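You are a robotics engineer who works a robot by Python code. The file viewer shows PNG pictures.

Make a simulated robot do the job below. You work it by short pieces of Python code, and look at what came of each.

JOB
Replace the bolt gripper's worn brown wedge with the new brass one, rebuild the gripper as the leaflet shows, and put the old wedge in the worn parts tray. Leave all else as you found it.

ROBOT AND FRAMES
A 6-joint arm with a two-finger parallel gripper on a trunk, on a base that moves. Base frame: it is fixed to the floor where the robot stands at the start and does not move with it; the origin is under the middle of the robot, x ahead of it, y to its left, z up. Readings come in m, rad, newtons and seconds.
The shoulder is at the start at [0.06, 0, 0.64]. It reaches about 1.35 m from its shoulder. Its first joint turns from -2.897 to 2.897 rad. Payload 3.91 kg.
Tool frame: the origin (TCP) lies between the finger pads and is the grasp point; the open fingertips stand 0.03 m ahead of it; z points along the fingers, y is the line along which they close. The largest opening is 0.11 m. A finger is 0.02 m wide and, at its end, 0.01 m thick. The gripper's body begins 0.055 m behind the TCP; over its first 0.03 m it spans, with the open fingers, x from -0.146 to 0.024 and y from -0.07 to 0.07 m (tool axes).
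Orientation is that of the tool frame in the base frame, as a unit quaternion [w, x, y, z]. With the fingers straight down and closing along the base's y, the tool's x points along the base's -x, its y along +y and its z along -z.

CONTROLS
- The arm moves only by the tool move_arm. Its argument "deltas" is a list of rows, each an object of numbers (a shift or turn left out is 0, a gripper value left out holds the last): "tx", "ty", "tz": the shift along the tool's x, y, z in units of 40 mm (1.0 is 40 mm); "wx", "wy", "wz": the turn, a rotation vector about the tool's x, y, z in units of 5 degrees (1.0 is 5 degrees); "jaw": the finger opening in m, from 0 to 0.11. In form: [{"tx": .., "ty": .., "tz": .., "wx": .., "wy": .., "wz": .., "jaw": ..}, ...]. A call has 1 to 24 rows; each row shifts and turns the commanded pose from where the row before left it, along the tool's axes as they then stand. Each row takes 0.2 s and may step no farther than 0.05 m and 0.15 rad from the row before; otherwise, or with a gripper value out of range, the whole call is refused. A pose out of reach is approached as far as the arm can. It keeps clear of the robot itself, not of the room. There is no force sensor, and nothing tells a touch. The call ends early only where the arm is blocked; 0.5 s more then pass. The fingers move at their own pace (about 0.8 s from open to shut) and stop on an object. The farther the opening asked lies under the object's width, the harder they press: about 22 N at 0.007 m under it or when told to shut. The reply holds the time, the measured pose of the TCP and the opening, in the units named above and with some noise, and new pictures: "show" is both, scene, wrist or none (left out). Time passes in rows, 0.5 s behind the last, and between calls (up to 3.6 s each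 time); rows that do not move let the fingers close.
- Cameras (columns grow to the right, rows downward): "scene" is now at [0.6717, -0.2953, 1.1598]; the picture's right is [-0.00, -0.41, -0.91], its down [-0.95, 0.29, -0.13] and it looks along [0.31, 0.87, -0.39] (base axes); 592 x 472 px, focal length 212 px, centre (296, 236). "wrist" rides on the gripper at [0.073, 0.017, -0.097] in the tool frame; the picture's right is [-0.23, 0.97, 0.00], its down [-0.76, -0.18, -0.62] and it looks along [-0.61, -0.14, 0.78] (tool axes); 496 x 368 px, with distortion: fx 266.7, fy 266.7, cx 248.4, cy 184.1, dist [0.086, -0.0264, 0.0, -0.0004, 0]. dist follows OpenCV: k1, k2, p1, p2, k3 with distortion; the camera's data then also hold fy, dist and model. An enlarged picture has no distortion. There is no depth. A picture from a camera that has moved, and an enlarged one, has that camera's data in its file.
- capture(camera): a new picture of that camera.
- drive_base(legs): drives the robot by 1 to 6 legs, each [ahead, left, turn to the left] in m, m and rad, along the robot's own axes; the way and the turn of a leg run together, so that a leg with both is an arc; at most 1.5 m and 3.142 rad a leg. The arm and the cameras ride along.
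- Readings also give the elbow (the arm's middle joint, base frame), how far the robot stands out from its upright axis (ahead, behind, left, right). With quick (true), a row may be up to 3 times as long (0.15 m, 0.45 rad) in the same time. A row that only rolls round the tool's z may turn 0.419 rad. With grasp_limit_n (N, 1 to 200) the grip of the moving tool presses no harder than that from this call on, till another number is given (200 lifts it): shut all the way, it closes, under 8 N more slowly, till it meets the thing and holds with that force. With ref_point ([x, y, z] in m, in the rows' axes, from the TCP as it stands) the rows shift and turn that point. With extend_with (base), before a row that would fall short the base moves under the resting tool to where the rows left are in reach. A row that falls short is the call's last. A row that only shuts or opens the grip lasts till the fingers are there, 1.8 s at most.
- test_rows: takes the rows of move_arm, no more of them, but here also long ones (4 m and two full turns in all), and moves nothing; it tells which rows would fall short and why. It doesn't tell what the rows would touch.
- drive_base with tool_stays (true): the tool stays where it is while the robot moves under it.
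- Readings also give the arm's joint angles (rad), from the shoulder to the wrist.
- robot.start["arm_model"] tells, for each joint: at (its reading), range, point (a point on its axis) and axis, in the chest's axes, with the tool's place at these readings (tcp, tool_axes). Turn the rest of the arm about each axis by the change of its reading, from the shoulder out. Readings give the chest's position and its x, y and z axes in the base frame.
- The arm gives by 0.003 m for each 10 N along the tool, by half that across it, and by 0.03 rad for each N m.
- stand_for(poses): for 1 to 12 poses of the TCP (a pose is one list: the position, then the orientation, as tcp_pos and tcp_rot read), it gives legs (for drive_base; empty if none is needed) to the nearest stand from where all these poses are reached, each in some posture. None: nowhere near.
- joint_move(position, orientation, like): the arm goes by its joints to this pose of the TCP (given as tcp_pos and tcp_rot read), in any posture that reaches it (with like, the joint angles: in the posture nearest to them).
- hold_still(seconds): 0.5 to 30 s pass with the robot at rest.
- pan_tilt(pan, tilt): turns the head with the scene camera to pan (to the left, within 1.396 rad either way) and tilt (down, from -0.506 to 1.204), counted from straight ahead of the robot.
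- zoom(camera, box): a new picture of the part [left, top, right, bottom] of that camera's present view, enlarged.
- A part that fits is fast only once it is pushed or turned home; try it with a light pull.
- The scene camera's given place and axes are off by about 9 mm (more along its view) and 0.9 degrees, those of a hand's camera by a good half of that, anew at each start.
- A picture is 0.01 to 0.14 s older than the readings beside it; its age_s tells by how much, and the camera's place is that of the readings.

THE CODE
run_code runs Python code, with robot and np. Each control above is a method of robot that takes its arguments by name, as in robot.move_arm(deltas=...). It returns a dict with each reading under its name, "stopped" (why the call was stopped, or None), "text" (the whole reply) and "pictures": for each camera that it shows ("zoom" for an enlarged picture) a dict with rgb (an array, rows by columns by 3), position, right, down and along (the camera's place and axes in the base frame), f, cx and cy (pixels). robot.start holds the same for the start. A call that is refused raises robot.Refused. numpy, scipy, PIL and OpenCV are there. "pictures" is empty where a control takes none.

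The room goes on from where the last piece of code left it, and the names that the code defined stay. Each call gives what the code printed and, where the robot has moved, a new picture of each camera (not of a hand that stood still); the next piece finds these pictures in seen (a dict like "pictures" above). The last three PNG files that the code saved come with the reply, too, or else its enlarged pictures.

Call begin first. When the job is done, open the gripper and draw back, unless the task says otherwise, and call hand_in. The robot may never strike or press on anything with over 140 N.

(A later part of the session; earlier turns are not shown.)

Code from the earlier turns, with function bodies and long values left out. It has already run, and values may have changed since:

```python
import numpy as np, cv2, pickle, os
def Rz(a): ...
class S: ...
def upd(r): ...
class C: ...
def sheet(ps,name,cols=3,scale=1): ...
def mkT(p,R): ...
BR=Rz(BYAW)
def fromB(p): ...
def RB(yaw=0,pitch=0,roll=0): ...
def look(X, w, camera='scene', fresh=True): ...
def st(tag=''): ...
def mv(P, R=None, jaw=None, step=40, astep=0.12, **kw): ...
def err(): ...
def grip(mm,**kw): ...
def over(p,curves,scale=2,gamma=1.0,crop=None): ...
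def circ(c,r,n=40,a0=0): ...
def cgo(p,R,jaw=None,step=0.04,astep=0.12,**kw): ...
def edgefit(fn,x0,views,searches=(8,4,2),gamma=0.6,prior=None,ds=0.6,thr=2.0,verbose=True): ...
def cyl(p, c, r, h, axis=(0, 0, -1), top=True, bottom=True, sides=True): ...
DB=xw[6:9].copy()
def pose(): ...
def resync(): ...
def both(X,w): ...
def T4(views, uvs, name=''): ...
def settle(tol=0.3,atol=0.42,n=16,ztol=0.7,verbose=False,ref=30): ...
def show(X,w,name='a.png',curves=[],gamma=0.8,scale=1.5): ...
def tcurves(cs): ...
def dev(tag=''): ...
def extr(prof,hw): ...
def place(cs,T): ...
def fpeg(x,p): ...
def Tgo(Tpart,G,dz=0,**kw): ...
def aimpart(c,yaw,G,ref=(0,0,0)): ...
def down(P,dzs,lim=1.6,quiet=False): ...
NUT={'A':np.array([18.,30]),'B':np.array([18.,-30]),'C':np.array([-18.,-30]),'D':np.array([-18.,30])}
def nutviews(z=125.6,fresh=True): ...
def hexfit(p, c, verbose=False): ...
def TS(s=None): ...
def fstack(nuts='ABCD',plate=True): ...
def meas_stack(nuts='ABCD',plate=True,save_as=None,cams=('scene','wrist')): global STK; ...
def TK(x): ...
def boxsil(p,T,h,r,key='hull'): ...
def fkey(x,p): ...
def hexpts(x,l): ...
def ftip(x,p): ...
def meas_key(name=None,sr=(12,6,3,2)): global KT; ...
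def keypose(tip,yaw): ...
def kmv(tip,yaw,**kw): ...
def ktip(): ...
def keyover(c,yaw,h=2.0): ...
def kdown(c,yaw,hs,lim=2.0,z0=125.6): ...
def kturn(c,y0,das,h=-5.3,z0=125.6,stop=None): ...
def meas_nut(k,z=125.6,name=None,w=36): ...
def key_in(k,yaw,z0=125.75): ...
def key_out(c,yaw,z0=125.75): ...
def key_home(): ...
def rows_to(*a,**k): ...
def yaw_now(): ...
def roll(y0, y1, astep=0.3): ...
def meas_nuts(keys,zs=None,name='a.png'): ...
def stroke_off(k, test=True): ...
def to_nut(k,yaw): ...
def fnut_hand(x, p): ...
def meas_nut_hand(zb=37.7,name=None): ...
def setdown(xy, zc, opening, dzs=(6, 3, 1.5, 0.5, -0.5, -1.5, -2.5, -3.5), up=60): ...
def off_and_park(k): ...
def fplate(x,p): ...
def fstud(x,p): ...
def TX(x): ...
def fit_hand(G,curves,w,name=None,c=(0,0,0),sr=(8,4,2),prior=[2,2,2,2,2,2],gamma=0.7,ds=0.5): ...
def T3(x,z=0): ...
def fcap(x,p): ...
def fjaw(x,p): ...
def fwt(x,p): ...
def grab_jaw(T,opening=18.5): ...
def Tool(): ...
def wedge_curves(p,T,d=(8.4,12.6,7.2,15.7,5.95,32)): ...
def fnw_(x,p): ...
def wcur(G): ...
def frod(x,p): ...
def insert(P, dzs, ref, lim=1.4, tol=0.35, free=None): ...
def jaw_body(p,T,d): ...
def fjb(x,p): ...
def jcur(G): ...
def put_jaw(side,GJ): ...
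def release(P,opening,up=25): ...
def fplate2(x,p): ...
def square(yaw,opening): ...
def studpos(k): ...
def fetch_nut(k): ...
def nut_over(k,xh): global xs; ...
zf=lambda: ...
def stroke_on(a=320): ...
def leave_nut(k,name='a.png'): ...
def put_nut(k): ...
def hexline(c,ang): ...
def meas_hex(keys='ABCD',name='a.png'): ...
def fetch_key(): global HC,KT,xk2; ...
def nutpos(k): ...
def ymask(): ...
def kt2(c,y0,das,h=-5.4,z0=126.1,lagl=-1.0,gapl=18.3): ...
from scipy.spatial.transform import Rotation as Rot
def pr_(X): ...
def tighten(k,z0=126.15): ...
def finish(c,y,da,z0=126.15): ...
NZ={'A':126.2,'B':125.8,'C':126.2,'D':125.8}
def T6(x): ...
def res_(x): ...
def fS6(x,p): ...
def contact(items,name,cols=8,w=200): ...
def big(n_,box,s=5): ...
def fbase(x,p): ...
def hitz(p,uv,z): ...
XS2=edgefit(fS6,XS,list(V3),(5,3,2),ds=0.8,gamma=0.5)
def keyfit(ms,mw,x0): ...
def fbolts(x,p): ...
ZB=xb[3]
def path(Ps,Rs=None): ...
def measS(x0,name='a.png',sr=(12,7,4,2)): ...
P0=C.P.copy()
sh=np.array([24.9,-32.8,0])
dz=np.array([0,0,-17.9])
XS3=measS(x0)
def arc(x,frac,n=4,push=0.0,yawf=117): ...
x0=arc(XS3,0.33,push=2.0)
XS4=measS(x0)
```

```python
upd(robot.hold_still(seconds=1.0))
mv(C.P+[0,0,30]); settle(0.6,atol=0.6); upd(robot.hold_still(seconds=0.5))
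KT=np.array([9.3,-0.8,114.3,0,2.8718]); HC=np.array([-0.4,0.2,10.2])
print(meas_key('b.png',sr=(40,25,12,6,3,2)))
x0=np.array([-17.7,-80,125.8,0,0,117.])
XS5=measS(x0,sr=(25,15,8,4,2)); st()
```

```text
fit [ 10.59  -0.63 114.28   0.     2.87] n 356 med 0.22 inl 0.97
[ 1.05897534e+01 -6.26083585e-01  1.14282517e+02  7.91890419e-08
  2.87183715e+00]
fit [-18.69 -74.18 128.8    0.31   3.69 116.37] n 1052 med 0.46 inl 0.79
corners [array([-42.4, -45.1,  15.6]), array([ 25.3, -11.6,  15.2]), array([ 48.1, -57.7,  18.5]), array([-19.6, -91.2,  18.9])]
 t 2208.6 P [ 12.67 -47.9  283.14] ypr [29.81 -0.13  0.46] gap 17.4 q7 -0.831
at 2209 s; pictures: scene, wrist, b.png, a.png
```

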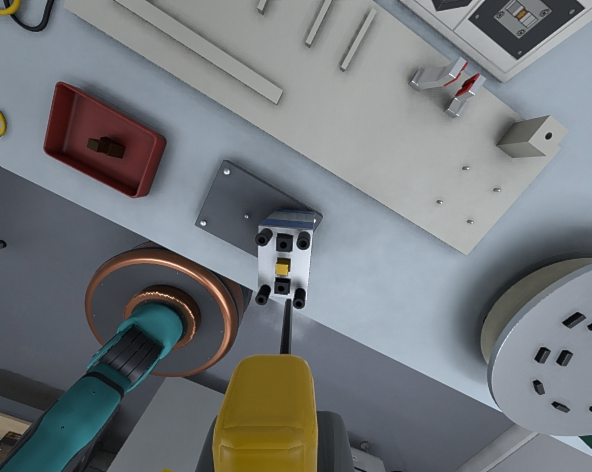

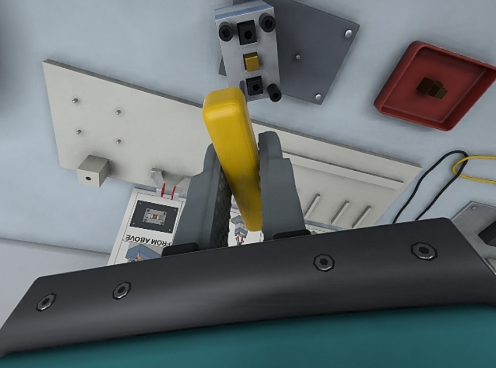

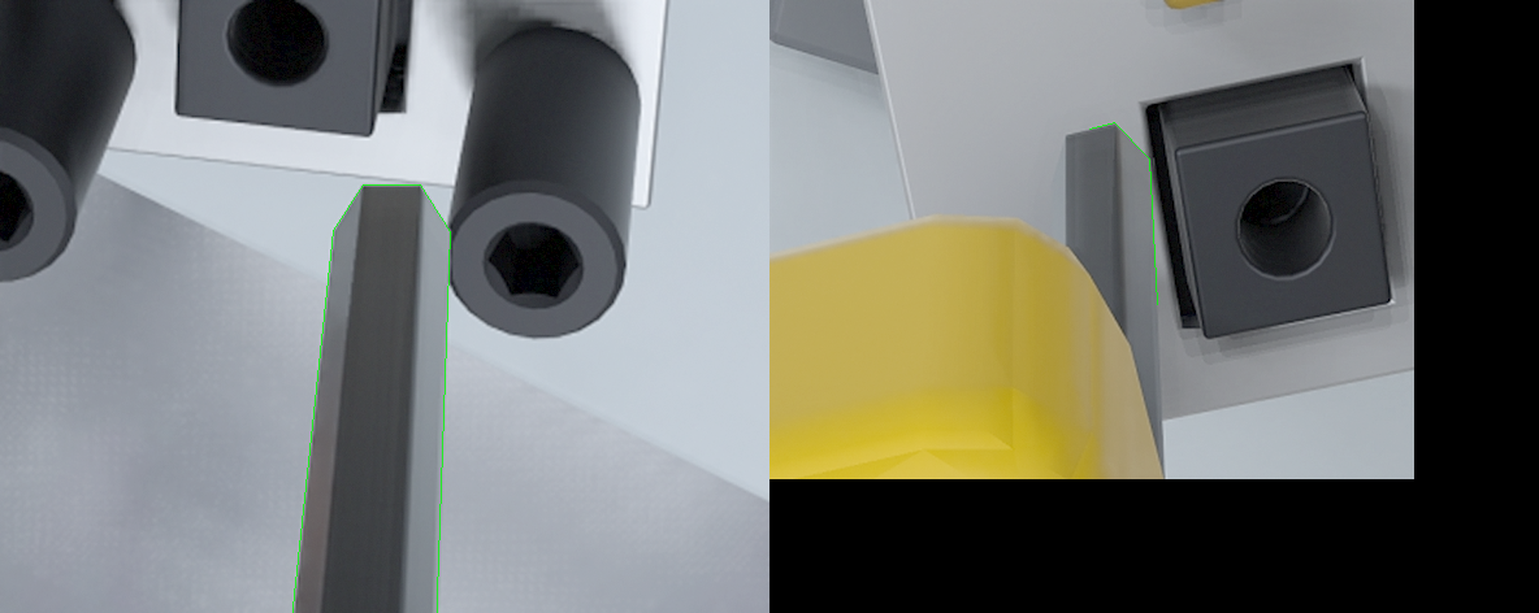

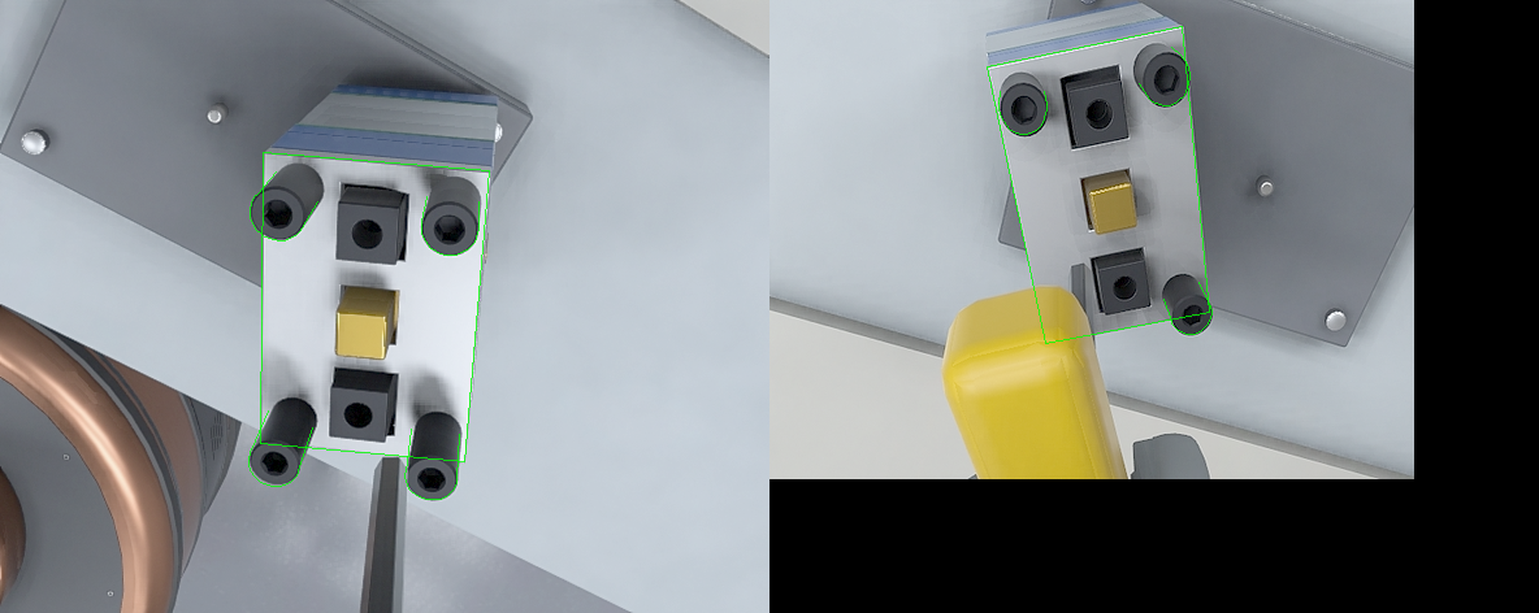

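```python
HC=np.array([-0.37,0.16,9.76])
print(key_home()); st()
vs=both([250,-230,80],200); sheet([p['rgb'] for p in vs],'a.png',2,1.2)
```

```text
OFF by [-11.9   1.6   4.7] 0.8 
fit [ 10.56  -0.48 114.3    0.     2.87] n 373 med 0.27 inl 0.91
OFF by [-10.6   2.8   4.2] 0.8 
OFF by [-10.8   1.5   4.5] 0.8 
OFF by [-10.3   2.6   4. ] 0.8 
OFF by [-9.8  1.9  4.2] 0.9 
OFF by [-11.    2.4   2.6] 0.8 
OFF by [-10.8   2.4   2.9] 0.8 
OFF by [-10.    1.9   2.8] 0.8 
OFF by [-9.   1.4  2.4] 0.8 
OFF by [-10.6   2.3   3.4] 0.8 
h 0 tip [-0.1   0.57 -0.36] ang [-0.17  0.19  0.11]
OFF by [-10.9   1.9   3.4] 0.8 
h -3 tip [-0.17  0.28 -3.06] ang [-0.17  0.19  0.11]
OFF by [-10.9   2.5   4. ] 0.8 
h -6 tip [ 0.39  0.88 -5.77] ang [-0.18  0.19  0.11]
OFF by [-11.    2.4   4.2] 0.8 
h -12 tip [  0.31   0.57 -12.06] ang [-0.17  0.19  0.11]
OFF by [-10.3   2.3   2.9] 0.8 
h -20 tip [  0.21   0.3  -20.57] ang [-0.18  0.18  0.12]
OFF by [-10.2   2.1   3.9] 0.8 
h -28 tip [  0.86   0.71 -28.34] ang [-0.16  0.19  0.11]
OFF by [-10.1   2.    2.8] 0.8 
h -34 tip [  0.56   0.62 -33.77] ang [-0.18  0.17  0.11]
OFF by [-9.7  2.   4.1] 0.8 
h -37 tip [  0.54   0.3  -36.76] ang [-0.17  0.18  0.12]
OFF by [-11.    1.7   3.2] 0.9 
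h -39 tip [  0.37   1.06 -39.15] ang [-0.16  0.2   0.12]
OFF by [-11.    1.6   3.9] 0.9 
h -40 tip [  0.37   1.08 -39.19] ang [-0.2   0.25  0.11]
OFF by [-11.2   1.5   4.9] 0.9 
h -41 tip [  0.4    1.04 -39.21] ang [-0.21  0.31  0.11]
OFF by [-11.2   1.4   3.1] 0.8 
OFF by [-11.1   2.    1.7] 0.7 
OFF by [-11.7   2.    3.9] 0.9 
True
 t 2236.2 P [ 248.81 -231.13  214.71] ypr [89.92 -0.22 -0.3 ] gap 40.2 q7 -1.986
at 2236 s; pictures: scene, wrist, a.png
```

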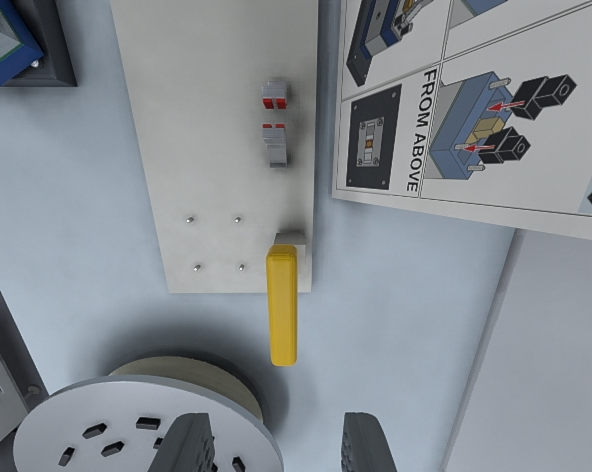

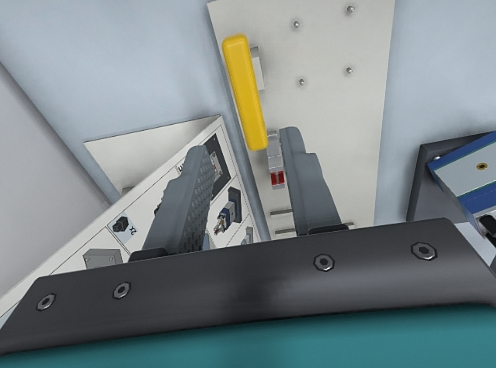

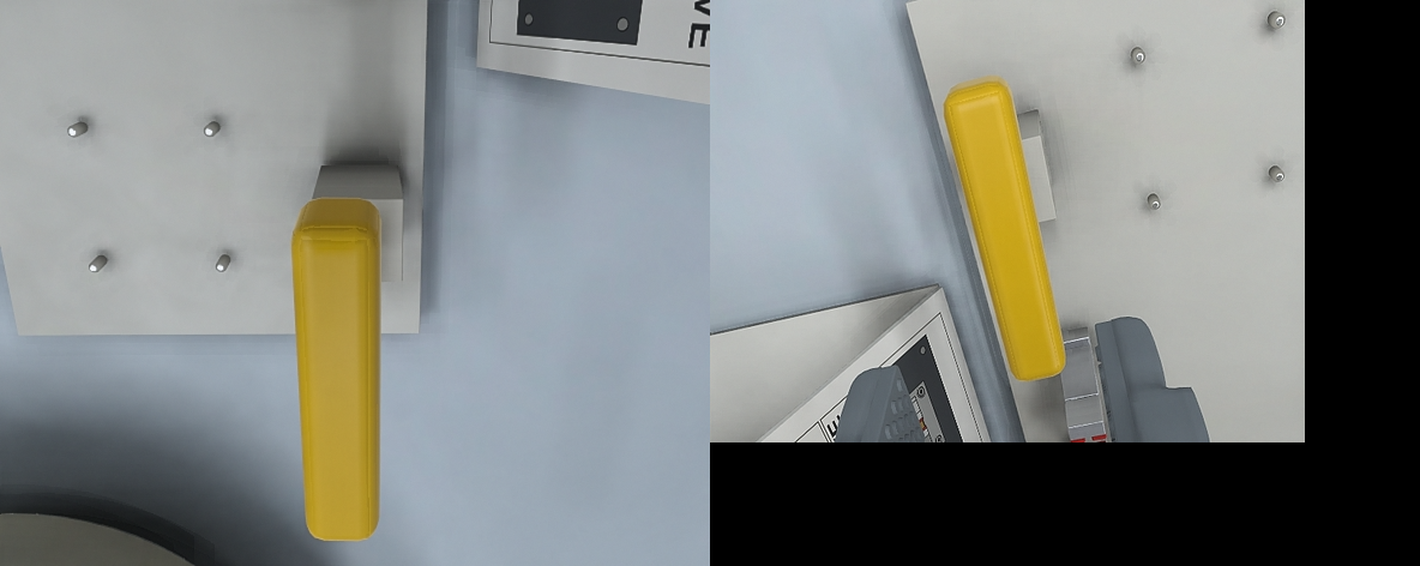

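```python
pose(); print('raw-cmd',np.round((S.p-C.p)*1000,1),'off',C.off,'roff',np.degrees(C.roff),'DB',DB,'err',err()[0])
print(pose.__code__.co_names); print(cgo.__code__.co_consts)
mv([200,-180,230],90); mv([10,-10,215],60,jaw=80); settle(0.6,atol=0.6); upd(robot.hold_still(seconds=0.5))
pose(); print('raw-cmd',np.round((S.p-C.p)*1000,1),'off',C.off)
XS5=measS(XS5,sr=(8,4,2))
DV=list(both([0,16,20],40))
mv([10,20,215],0); settle(0.6,atol=0.6); upd(robot.hold_still(seconds=0.5)); DV+=list(both([0,16,20],40))
sheet([over(p,[circ([0,16,ZB],3)],1,0.6) for p in DV],'b.png',2,1.2); st()
```

```text
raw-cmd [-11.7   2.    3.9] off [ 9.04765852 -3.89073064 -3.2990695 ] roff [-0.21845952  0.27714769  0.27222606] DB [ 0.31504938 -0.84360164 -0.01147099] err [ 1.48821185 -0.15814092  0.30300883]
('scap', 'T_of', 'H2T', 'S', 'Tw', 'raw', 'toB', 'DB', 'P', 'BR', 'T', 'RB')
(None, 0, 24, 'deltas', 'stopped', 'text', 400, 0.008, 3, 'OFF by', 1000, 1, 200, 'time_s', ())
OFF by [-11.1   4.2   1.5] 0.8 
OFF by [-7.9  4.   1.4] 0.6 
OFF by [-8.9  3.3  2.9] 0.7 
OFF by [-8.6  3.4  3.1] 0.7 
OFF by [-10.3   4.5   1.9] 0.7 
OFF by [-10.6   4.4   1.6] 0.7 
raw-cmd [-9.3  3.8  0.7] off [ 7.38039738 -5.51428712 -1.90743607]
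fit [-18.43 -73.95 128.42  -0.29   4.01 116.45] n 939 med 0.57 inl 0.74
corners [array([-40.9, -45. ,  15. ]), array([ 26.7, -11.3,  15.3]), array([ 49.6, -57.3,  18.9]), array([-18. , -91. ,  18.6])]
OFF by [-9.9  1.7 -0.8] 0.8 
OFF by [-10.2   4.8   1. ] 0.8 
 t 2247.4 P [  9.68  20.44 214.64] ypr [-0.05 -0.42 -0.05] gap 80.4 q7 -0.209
at 2247 s; pictures: scene, wrist, a.png, b.png
```

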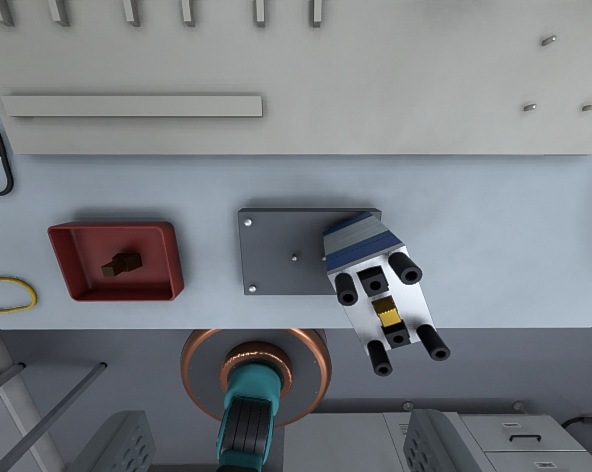

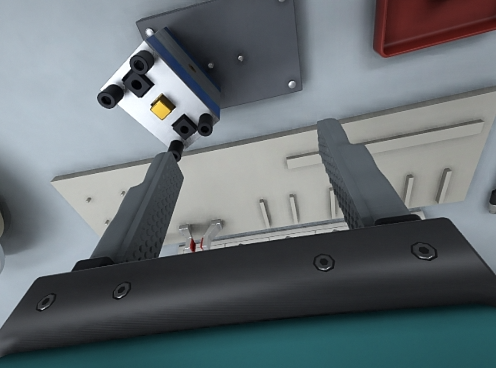

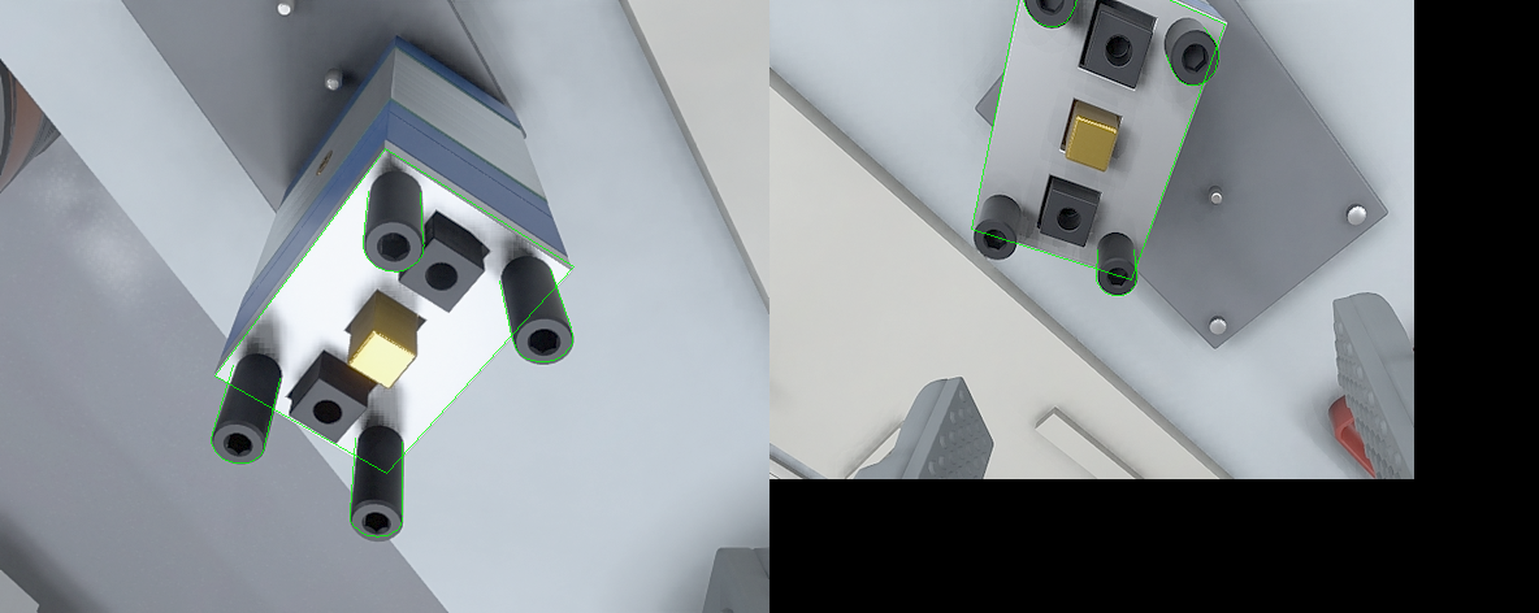

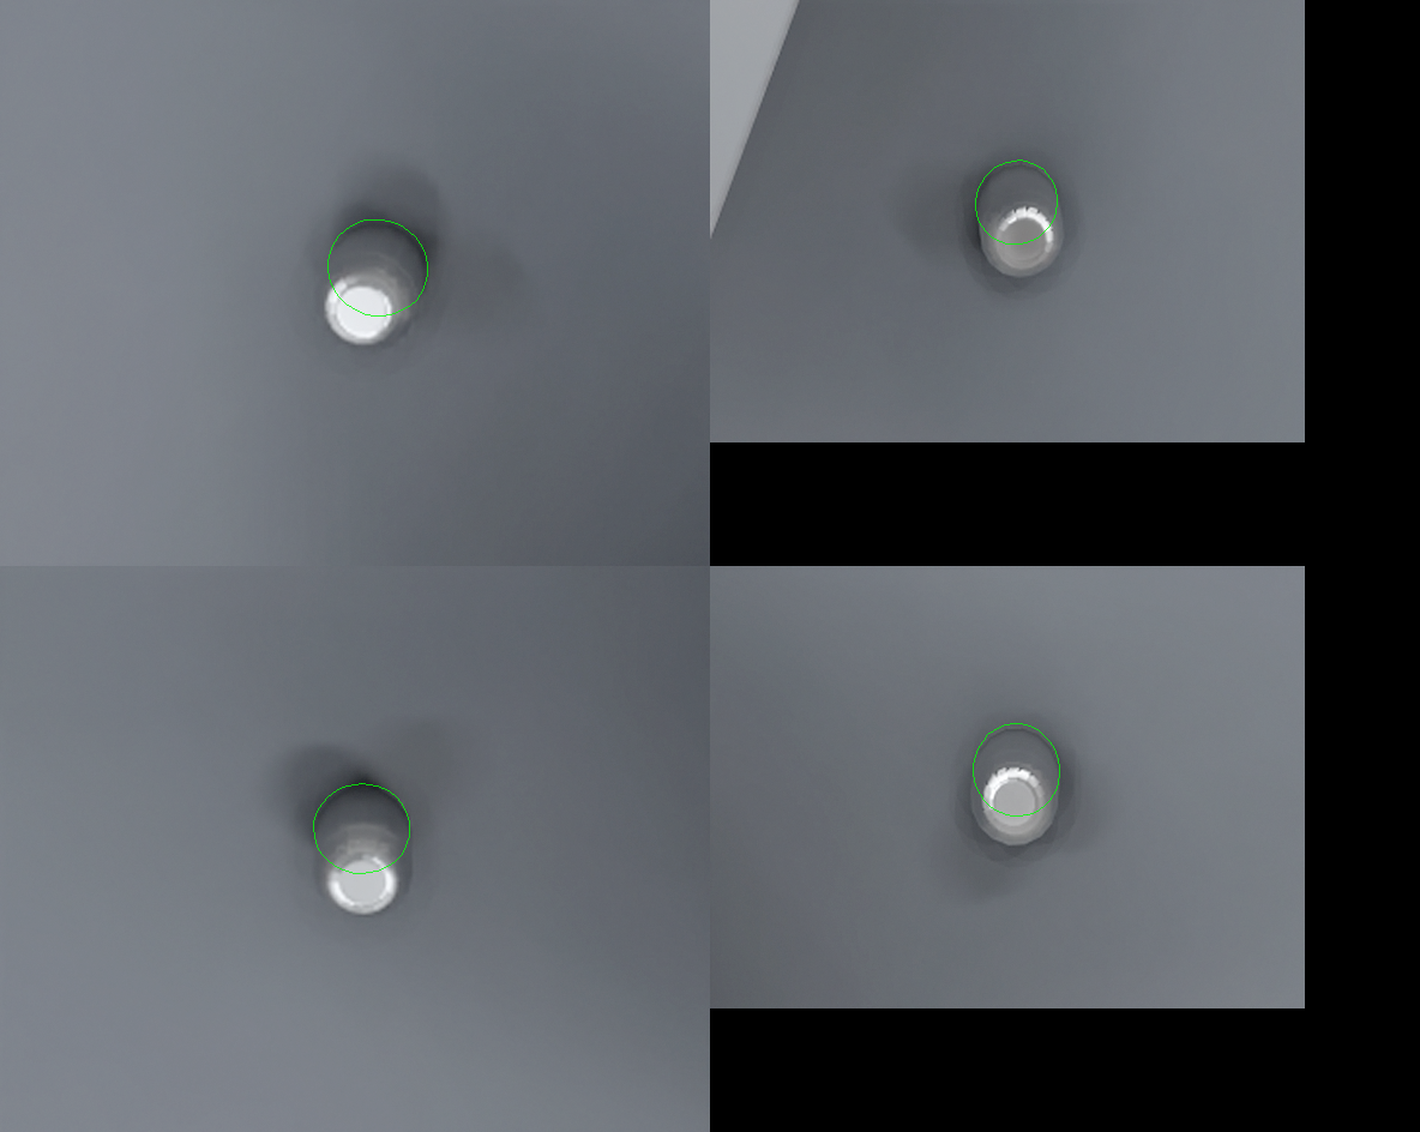

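```python
resync()
XS5=(XS5+np.array([-18.69,-74.18,128.8,0.31,3.69,116.37]))/2
T=T6(XS5); Pg=(T@[0,0,98,1])[:3]; Rg=T[:3,:3]@RB(-90); up=T[:3,2]
mv(Pg+up*100,Rg,jaw=80); settle(0.6,atol=0.6); upd(robot.hold_still(seconds=0.5))
XS5=measS(XS5,sr=(8,4,2),name='b.png')
T=T6(XS5); Pg=(T@[0,0,98,1])[:3]; Rg=T[:3,:3]@RB(-90); up=T[:3,2]
mv(Pg+up*65,Rg); mv(Pg,Rg,step=15); settle(0.4,atol=0.5,ref=10); st(); print(Pg)
```

```text
fit [-18.78 -74.19 128.43  -0.16   4.31 116.41] n 1044 med 0.46 inl 0.75
corners [array([-41.2, -45.9,  14.8]), array([ 26.5, -12.3,  15. ]), array([ 49.3, -58.3,  18.9]), array([-18.3, -91.9,  18.7])]
 t 2254.5 P [  0.98 -46.73  99.72] ypr [26.26 -0.05 -4.12] gap 80.4 q7 -0.74
[  1.09786049 -46.59974083  99.44196181]
at 2255 s; pictures: scene, wrist, b.png
```

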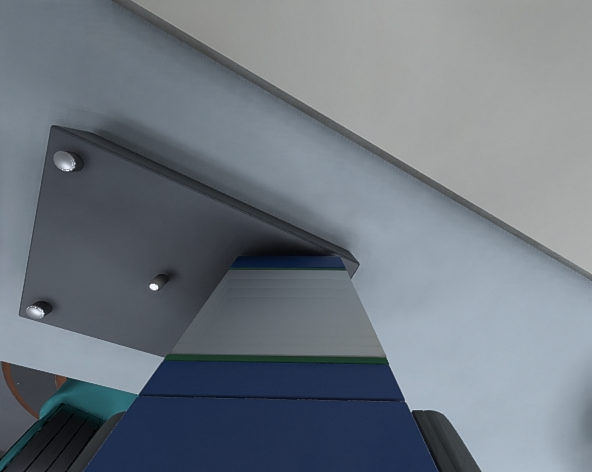

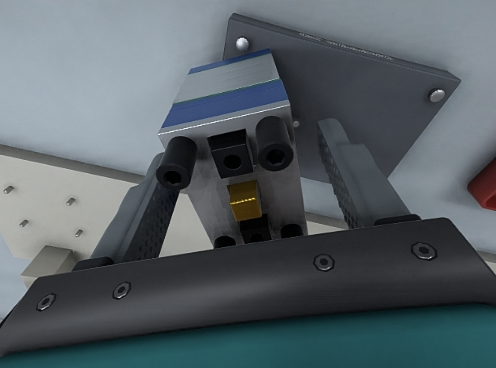

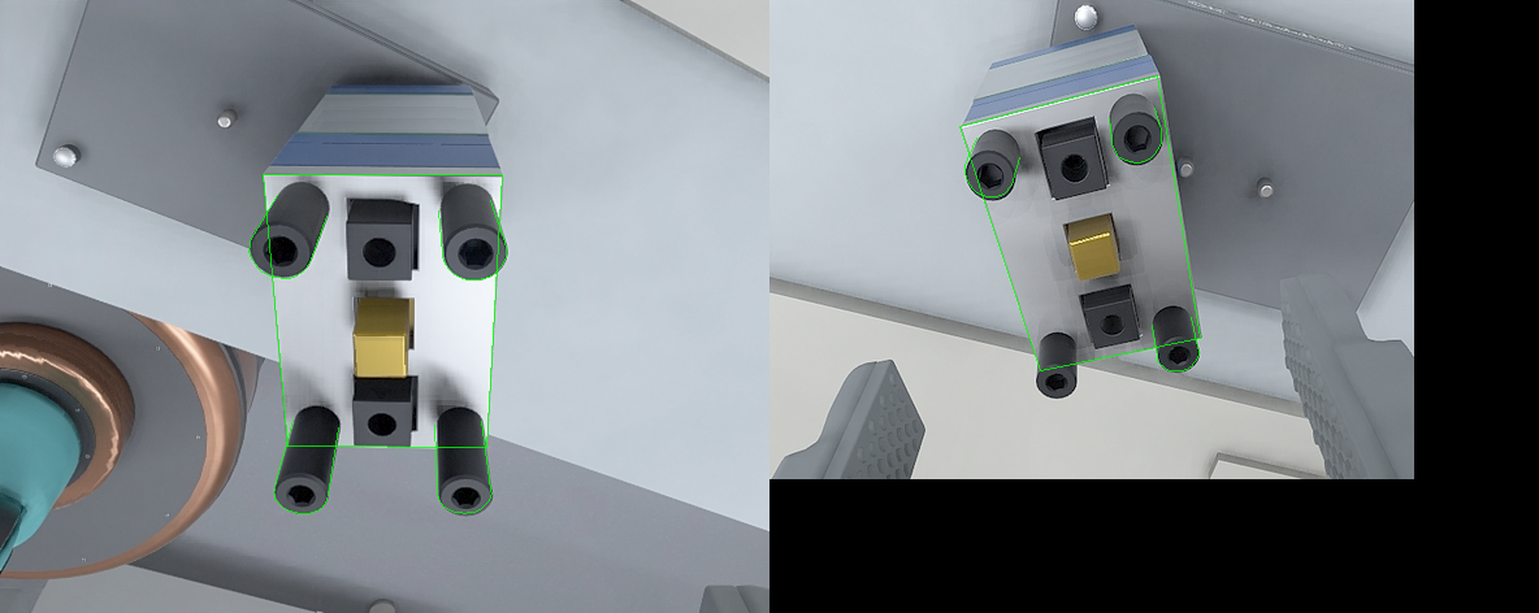

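```python
grip(0); upd(robot.hold_still(seconds=0.5)); pose(); print(S.gap); dev('closed')
GS=np.linalg.inv(Tool())@T6(XS5)
P0=C.P.copy()
path([P0+[0,0,z] for z in (1,3,6,11,17,22)])
mv(C.P,Rz(np.radians(116.4))@RB(-90),astep=0.02); upd(robot.hold_still(seconds=0.5)); pose()
def x6of(T): return np.r_[(T@np.r_[NUT['D'],125.8,1])[:3],Rot.from_matrix(T[:3,:3]).as_euler('xyz',degrees=True)]
def fS7(x,p):
    T=T6(x); ax=-T[:3,2]
    if p['cam']=='wrist':
        o=[]
        for k in 'AD': o+=cyl(p,(T@np.r_[NUT[k],NZ[k]-0.35,1])[:3],5.87,19.23,axis=ax,bottom=False)
        return o+place([[[-25.75,37.75,106.3],[25.75,37.75,106.3]],[[25.75,37.75,106.3],[25.75,-15,106.3]],[[-25.75,37.75,ZB],[25.75,37.75,ZB]]],T)
    return place([[[-25.75,-37.75,ZB],[25.75,-37.75,ZB]],[[25.75,-37.75,ZB],[25.75,-37.75,27]],[[-25.75,-37.75,ZB],[-25.75,-37.75,27]],[[25.75,-37.75,ZB],[25.75,37.75,ZB]]][:3],T)
x0=x6of(Tool()@GS); T=T6(x0)
VH=[look((T@[0,-37.75,30,1])[:3],110),look((T@[0,30,90,1])[:3],130,'wrist',fresh=False)]
sheet([over(p,fS7(x0,p),1,0.6) for p in VH],'a.png',2,1.3); print(x0); st()
```

```text
0.0523
closed P [  0.68 -47.41 100.27] cmd-act [ 0.42  0.81 -0.83] [ 0.34 -0.06  0.31] gap 52.3
[-1.79235900e+01 -7.47754600e+01  1.45535857e+02  1.97233415e-02
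 -1.52518181e-01  1.16551595e+02]
 t 2259.7 P [  0.43 -46.07 118.56] ypr [26.26  0.25 -0.12] gap 52.1 q7 -0.768
at 2260 s; pictures: scene, wrist, a.png
```

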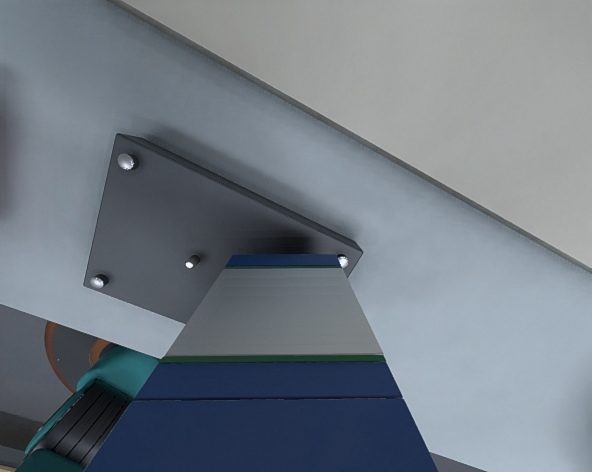

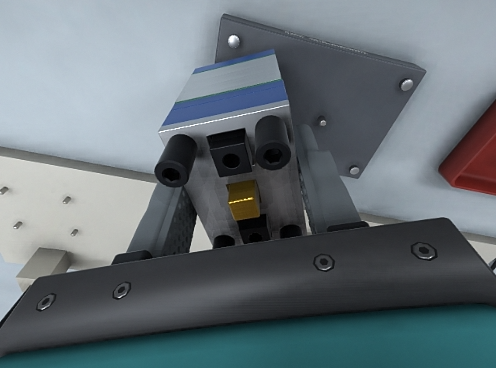

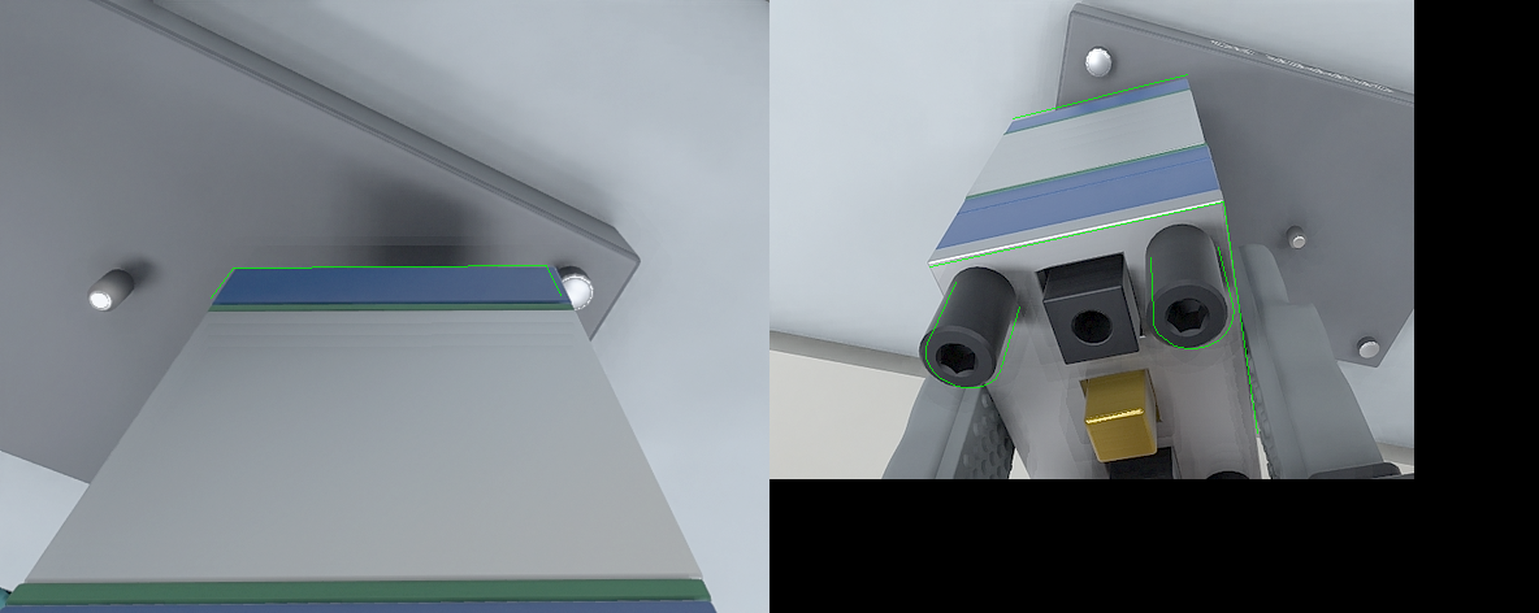

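```python
z=C.P[2]+2
path([[0.5,-46,z]])
Ps=[];Rs=[]
for i in range(1,25):
    s=i/24; f=s*s*(3-2*s); Ps.append([0.5*(1-f),-46*(1-f),z]); Rs.append(RB(26.4-116.4*f))
Rs=[Rz(np.radians(116.4*(1-(i/24)**2*(3-2*i/24))))@RB(-90) for i in range(1,25)]
Ps2=Ps; 
path(Ps2[:12],Rs[:12]); path(Ps2[12:],Rs[12:])
settle(0.4,atol=0.4,ref=83); upd(robot.hold_still(seconds=0.5)); pose()
def fS8(x,p):
    T=T6(x); ax=-T[:3,2]; hx,hy=x[6],x[7]
    if p['cam']=='wrist':
        o=[]
        for k in 'AD': o+=cyl(p,(T@np.r_[NUT[k],NZ[k]-0.35,1])[:3],5.87,19.23,axis=ax,bottom=False)
        return o+place([[[-hx,hy,ZB],[hx,hy,ZB]],[[hx,hy,ZB],[hx,hy,26]],[[-hx,hy,ZB],[-hx,hy,26]]],T)
    return place([[[-hx,-hy,ZB],[hx,-hy,ZB]],[[hx,-hy,ZB],[hx,-hy,26]],[[-hx,-hy,ZB],[-hx,-hy,26]]],T)
def meas_held(name='a.png'):
    pose(); x0=np.r_[x6of(Tool()@GS),26,37.75]; T=T6(x0)
    vs=[look((T@[0,-37.75,20,1])[:3],80),look((T@[0,30,120,1])[:3],70,'wrist',fresh=False),look((T@[0,37.75,20,1])[:3],80,'wrist',fresh=False)]
    x=edgefit(fS8,x0,vs,(10,6,3,2),ds=0.4,prior=[3,3,0.3,2,2,3,1,1])
    if name: sheet([over(p,fS8(x,p),1,0.6) for p in vs],name,3,0.9)
    T=T6(x); print('bottom centre',np.round((T@[0,0,ZB,1])[:3],2),'angles',np.round(x[3:],2)); return x
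xh_=meas_held(); st()
```

```text
fit [-18.26  30.27 149.75  -1.02  -0.25   0.21  25.91  37.67] n 649 med 0.24 inl 0.93
bottom centre [ 0.34 -1.63 39.76] angles [-1.02 -0.25  0.21 25.91 37.67]
 t 2272.3 P [4.0000e-02 2.2000e-01 1.2297e+02] ypr [-8.991e+01 -2.500e-01 -1.000e-02] gap 52.1 q7 1.326
at 2272 s; pictures: scene, wrist, a.png
```

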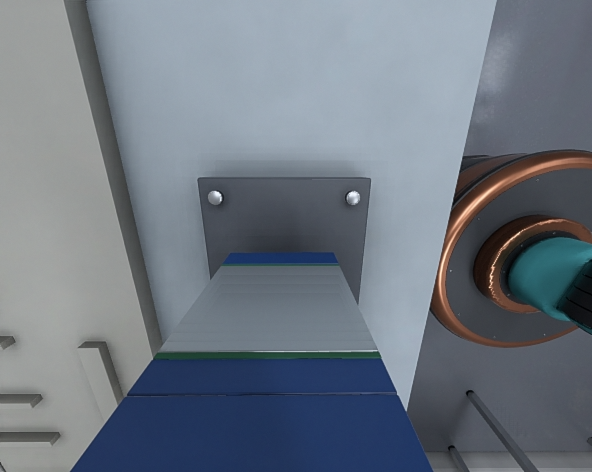

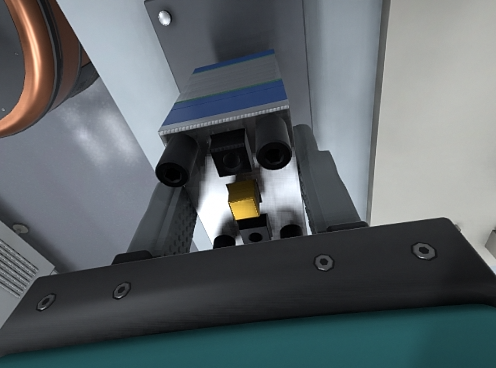

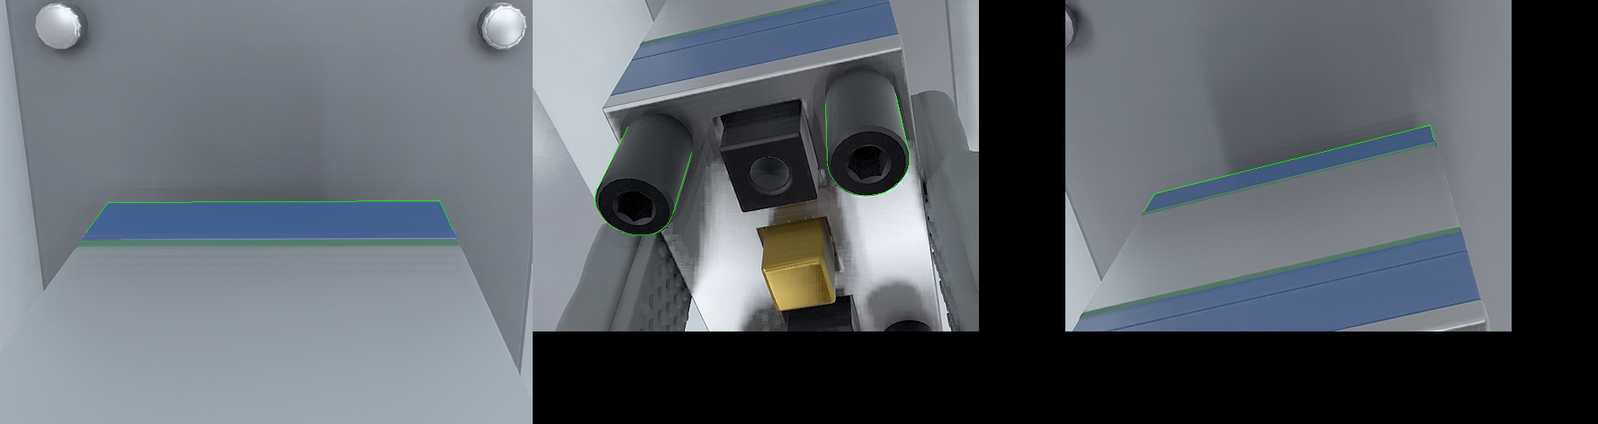

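```python
GS=np.linalg.inv(Tool())@T6(xh_[:6])
def aimS(h,c=(-0.15,0.0),yaw=0):
    Tt_=mkT([c[0],c[1],h],Rz(np.radians(yaw)))@np.linalg.inv(GS); return Tt_[:3,3],Tt_[:3,:3]
P,R=aimS(12); mv(P,R,step=5,astep=0.01); settle(0.3,atol=0.35,ref=83,n=24); upd(robot.hold_still(seconds=0.5))
xh_=meas_held(); GS=np.linalg.inv(Tool())@T6(xh_[:6]); st()
```

```text
fit [-1.8300e+01  2.9920e+01  1.3781e+02  3.0000e-02 -9.0000e-02  2.1000e-01
  2.5880e+01  3.7700e+01] n 651 med 0.24 inl 0.91
bottom centre [-2.000e-02  5.000e-02  2.719e+01] angles [ 3.000e-02 -9.000e-02  2.100e-01  2.588e+01  3.770e+01]
 t 2275.1 P [-8.0000e-02  3.8000e-01  1.1042e+02] ypr [-89.92   0.81  -0.15] gap 52.1 q7 1.318
at 2275 s; pictures: scene, wrist, a.png
```

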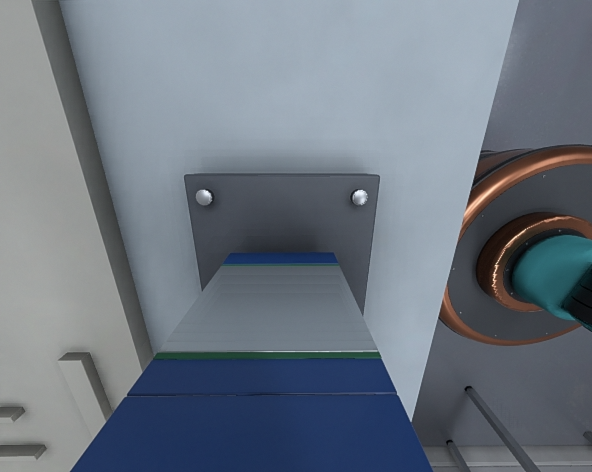

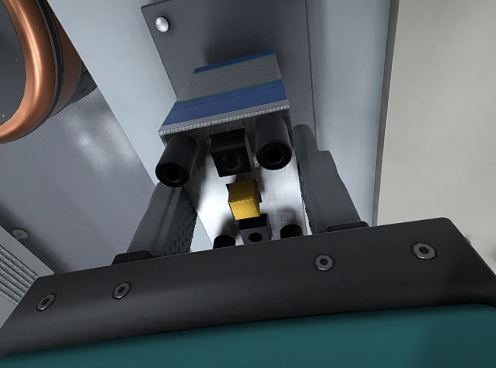

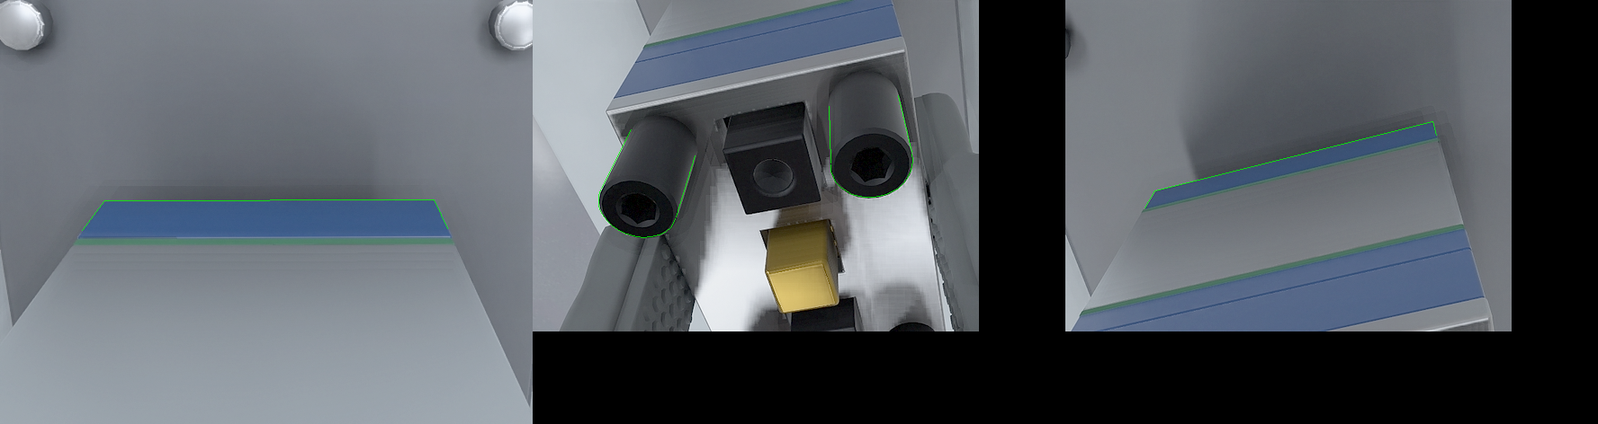

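```python
for h in (10,8,6.5,5,3.5,2,0.5,-1,-2.5,-3.5):
    P,R=aimS(h); mv(P,R); upd(robot.move_arm(deltas=[{}])); pose(); b=(Tool()@GS@[0,0,ZB,1])[:3]-[0,0,ZB]
    print(h,np.round(b,2),np.round(np.degrees(err()[1]),2))
    if b[2]-h>3.3: break
xh_=meas_held(); st()
```

```text
10 [-0.14  0.39 10.52] [-0.03  0.09 -0.21]
8 [-0.14  1.21  8.62] [-0.03  0.09 -0.21]
6.5 [-0.22  0.92  7.72] [-0.03  0.09 -0.21]
5 [0.48 0.49 5.93] [ 0.03 -0.02 -0.18]
3.5 [0.39 0.56 4.22] [ 0.19  0.07 -0.2 ]
2 [0.42 0.59 3.18] [ 0.    0.08 -0.21]
0.5 [0.34 0.27 1.32] [-0.03  0.09 -0.21]
-1 [0.22 0.52 0.12] [ 0.18  0.09 -0.2 ]
-2.5 [ 0.17  0.53 -0.14] [-0.06  0.02 -0.21]
-3.5 [-0.02  0.55  0.01] [-0.02  0.22 -0.11]
fit [-1.8460e+01  3.0530e+01  1.2566e+02 -7.0000e-02 -1.9000e-01  1.0000e-01
  2.5930e+01  3.7680e+01] n 651 med 0.23 inl 0.93
bottom centre [-0.04  0.43 15.13] angles [-0.07 -0.19  0.1  25.93 37.68]
 t 2283.5 P [-0.28  0.88 98.42] ypr [-9.002e+01  8.000e-01 -1.000e-02] gap 52.1 q7 1.319
at 2284 s; pictures: scene, wrist, a.png
```

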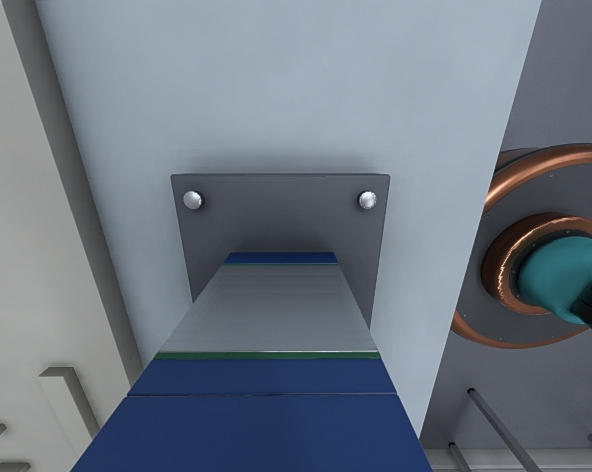

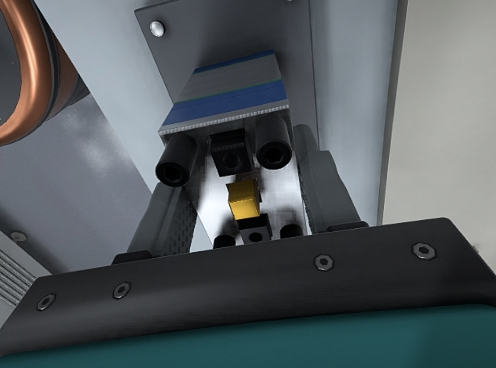

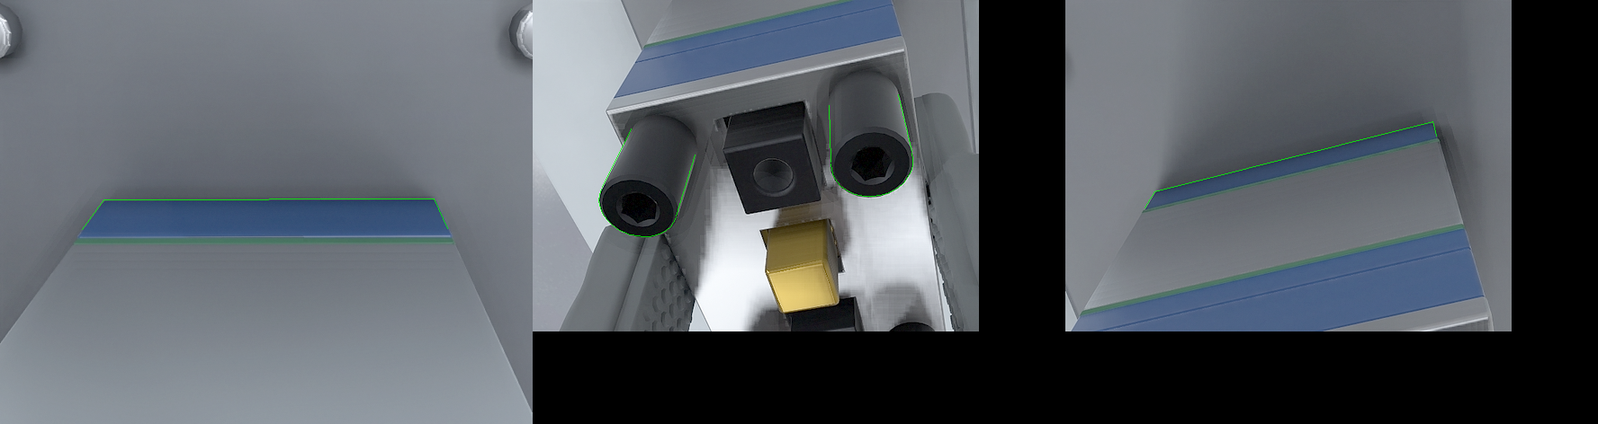

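```python
for h in (-5,-6.5,-3):
    P,R=aimS(h); mv(P,R); upd(robot.move_arm(deltas=[{}])); pose(); print(h,np.round((Tool()@GS@[0,0,ZB,1])[:3]-[0,0,ZB],2))
grip(80); upd(robot.hold_still(seconds=0.5)); P0=C.P.copy()
mv(P0+[0,0,40],step=12); mv([0,0,195],-90); resync(); mv([0,0,190],0); settle(0.6,atol=0.6); upd(robot.hold_still(seconds=0.5))
XS6=measS(np.array([-18,30,125.8,0,0,0.]),name='b.png',sr=(8,4,2))
T=T6(XS6); NP={k:(T@np.r_[NUT[k],NZ[k],1])[:3] for k in 'ABCD'}
meas_nuts('ABCD',name=None); meas_hex('ABCD','c.png'); st()
```

```text
-5 [-0.07  0.57 -0.09]
-6.5 [-0.02  0.52 -0.14]
-3 [-0.01  0.61 -0.14]
fit [-1.8090e+01  3.0430e+01  1.2547e+02  1.9000e-01 -2.9000e-01 -3.0000e-02] n 1047 med 0.32 inl 0.81
corners [array([26.2, 38.5, 15.1]), array([ 26.2, -37. ,  14.8]), array([-25.3, -37. ,  14.6]), array([-25.3,  38.5,  14.8])]
fit [ 17.79  30.41 126.05] n 554 med 0.83 inl 0.56
fit [ 17.87 -29.53 125.77] n 564 med 0.79 inl 0.64
fit [-18.05 -29.55 126.09] n 552 med 0.57 inl 0.8
fit [-18.14  30.35 125.8 ] n 560 med 0.67 inl 0.63
{'A': 0.0, 'B': 12.0, 'C': 1.0, 'D': 4.0}
 t 2296.4 P [ -0.3    0.36 190.3 ] ypr [-0.04  0.14 -0.1 ] gap 80.3 q7 -0.243
at 2296 s; pictures: scene, wrist, b.png, c.png
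```

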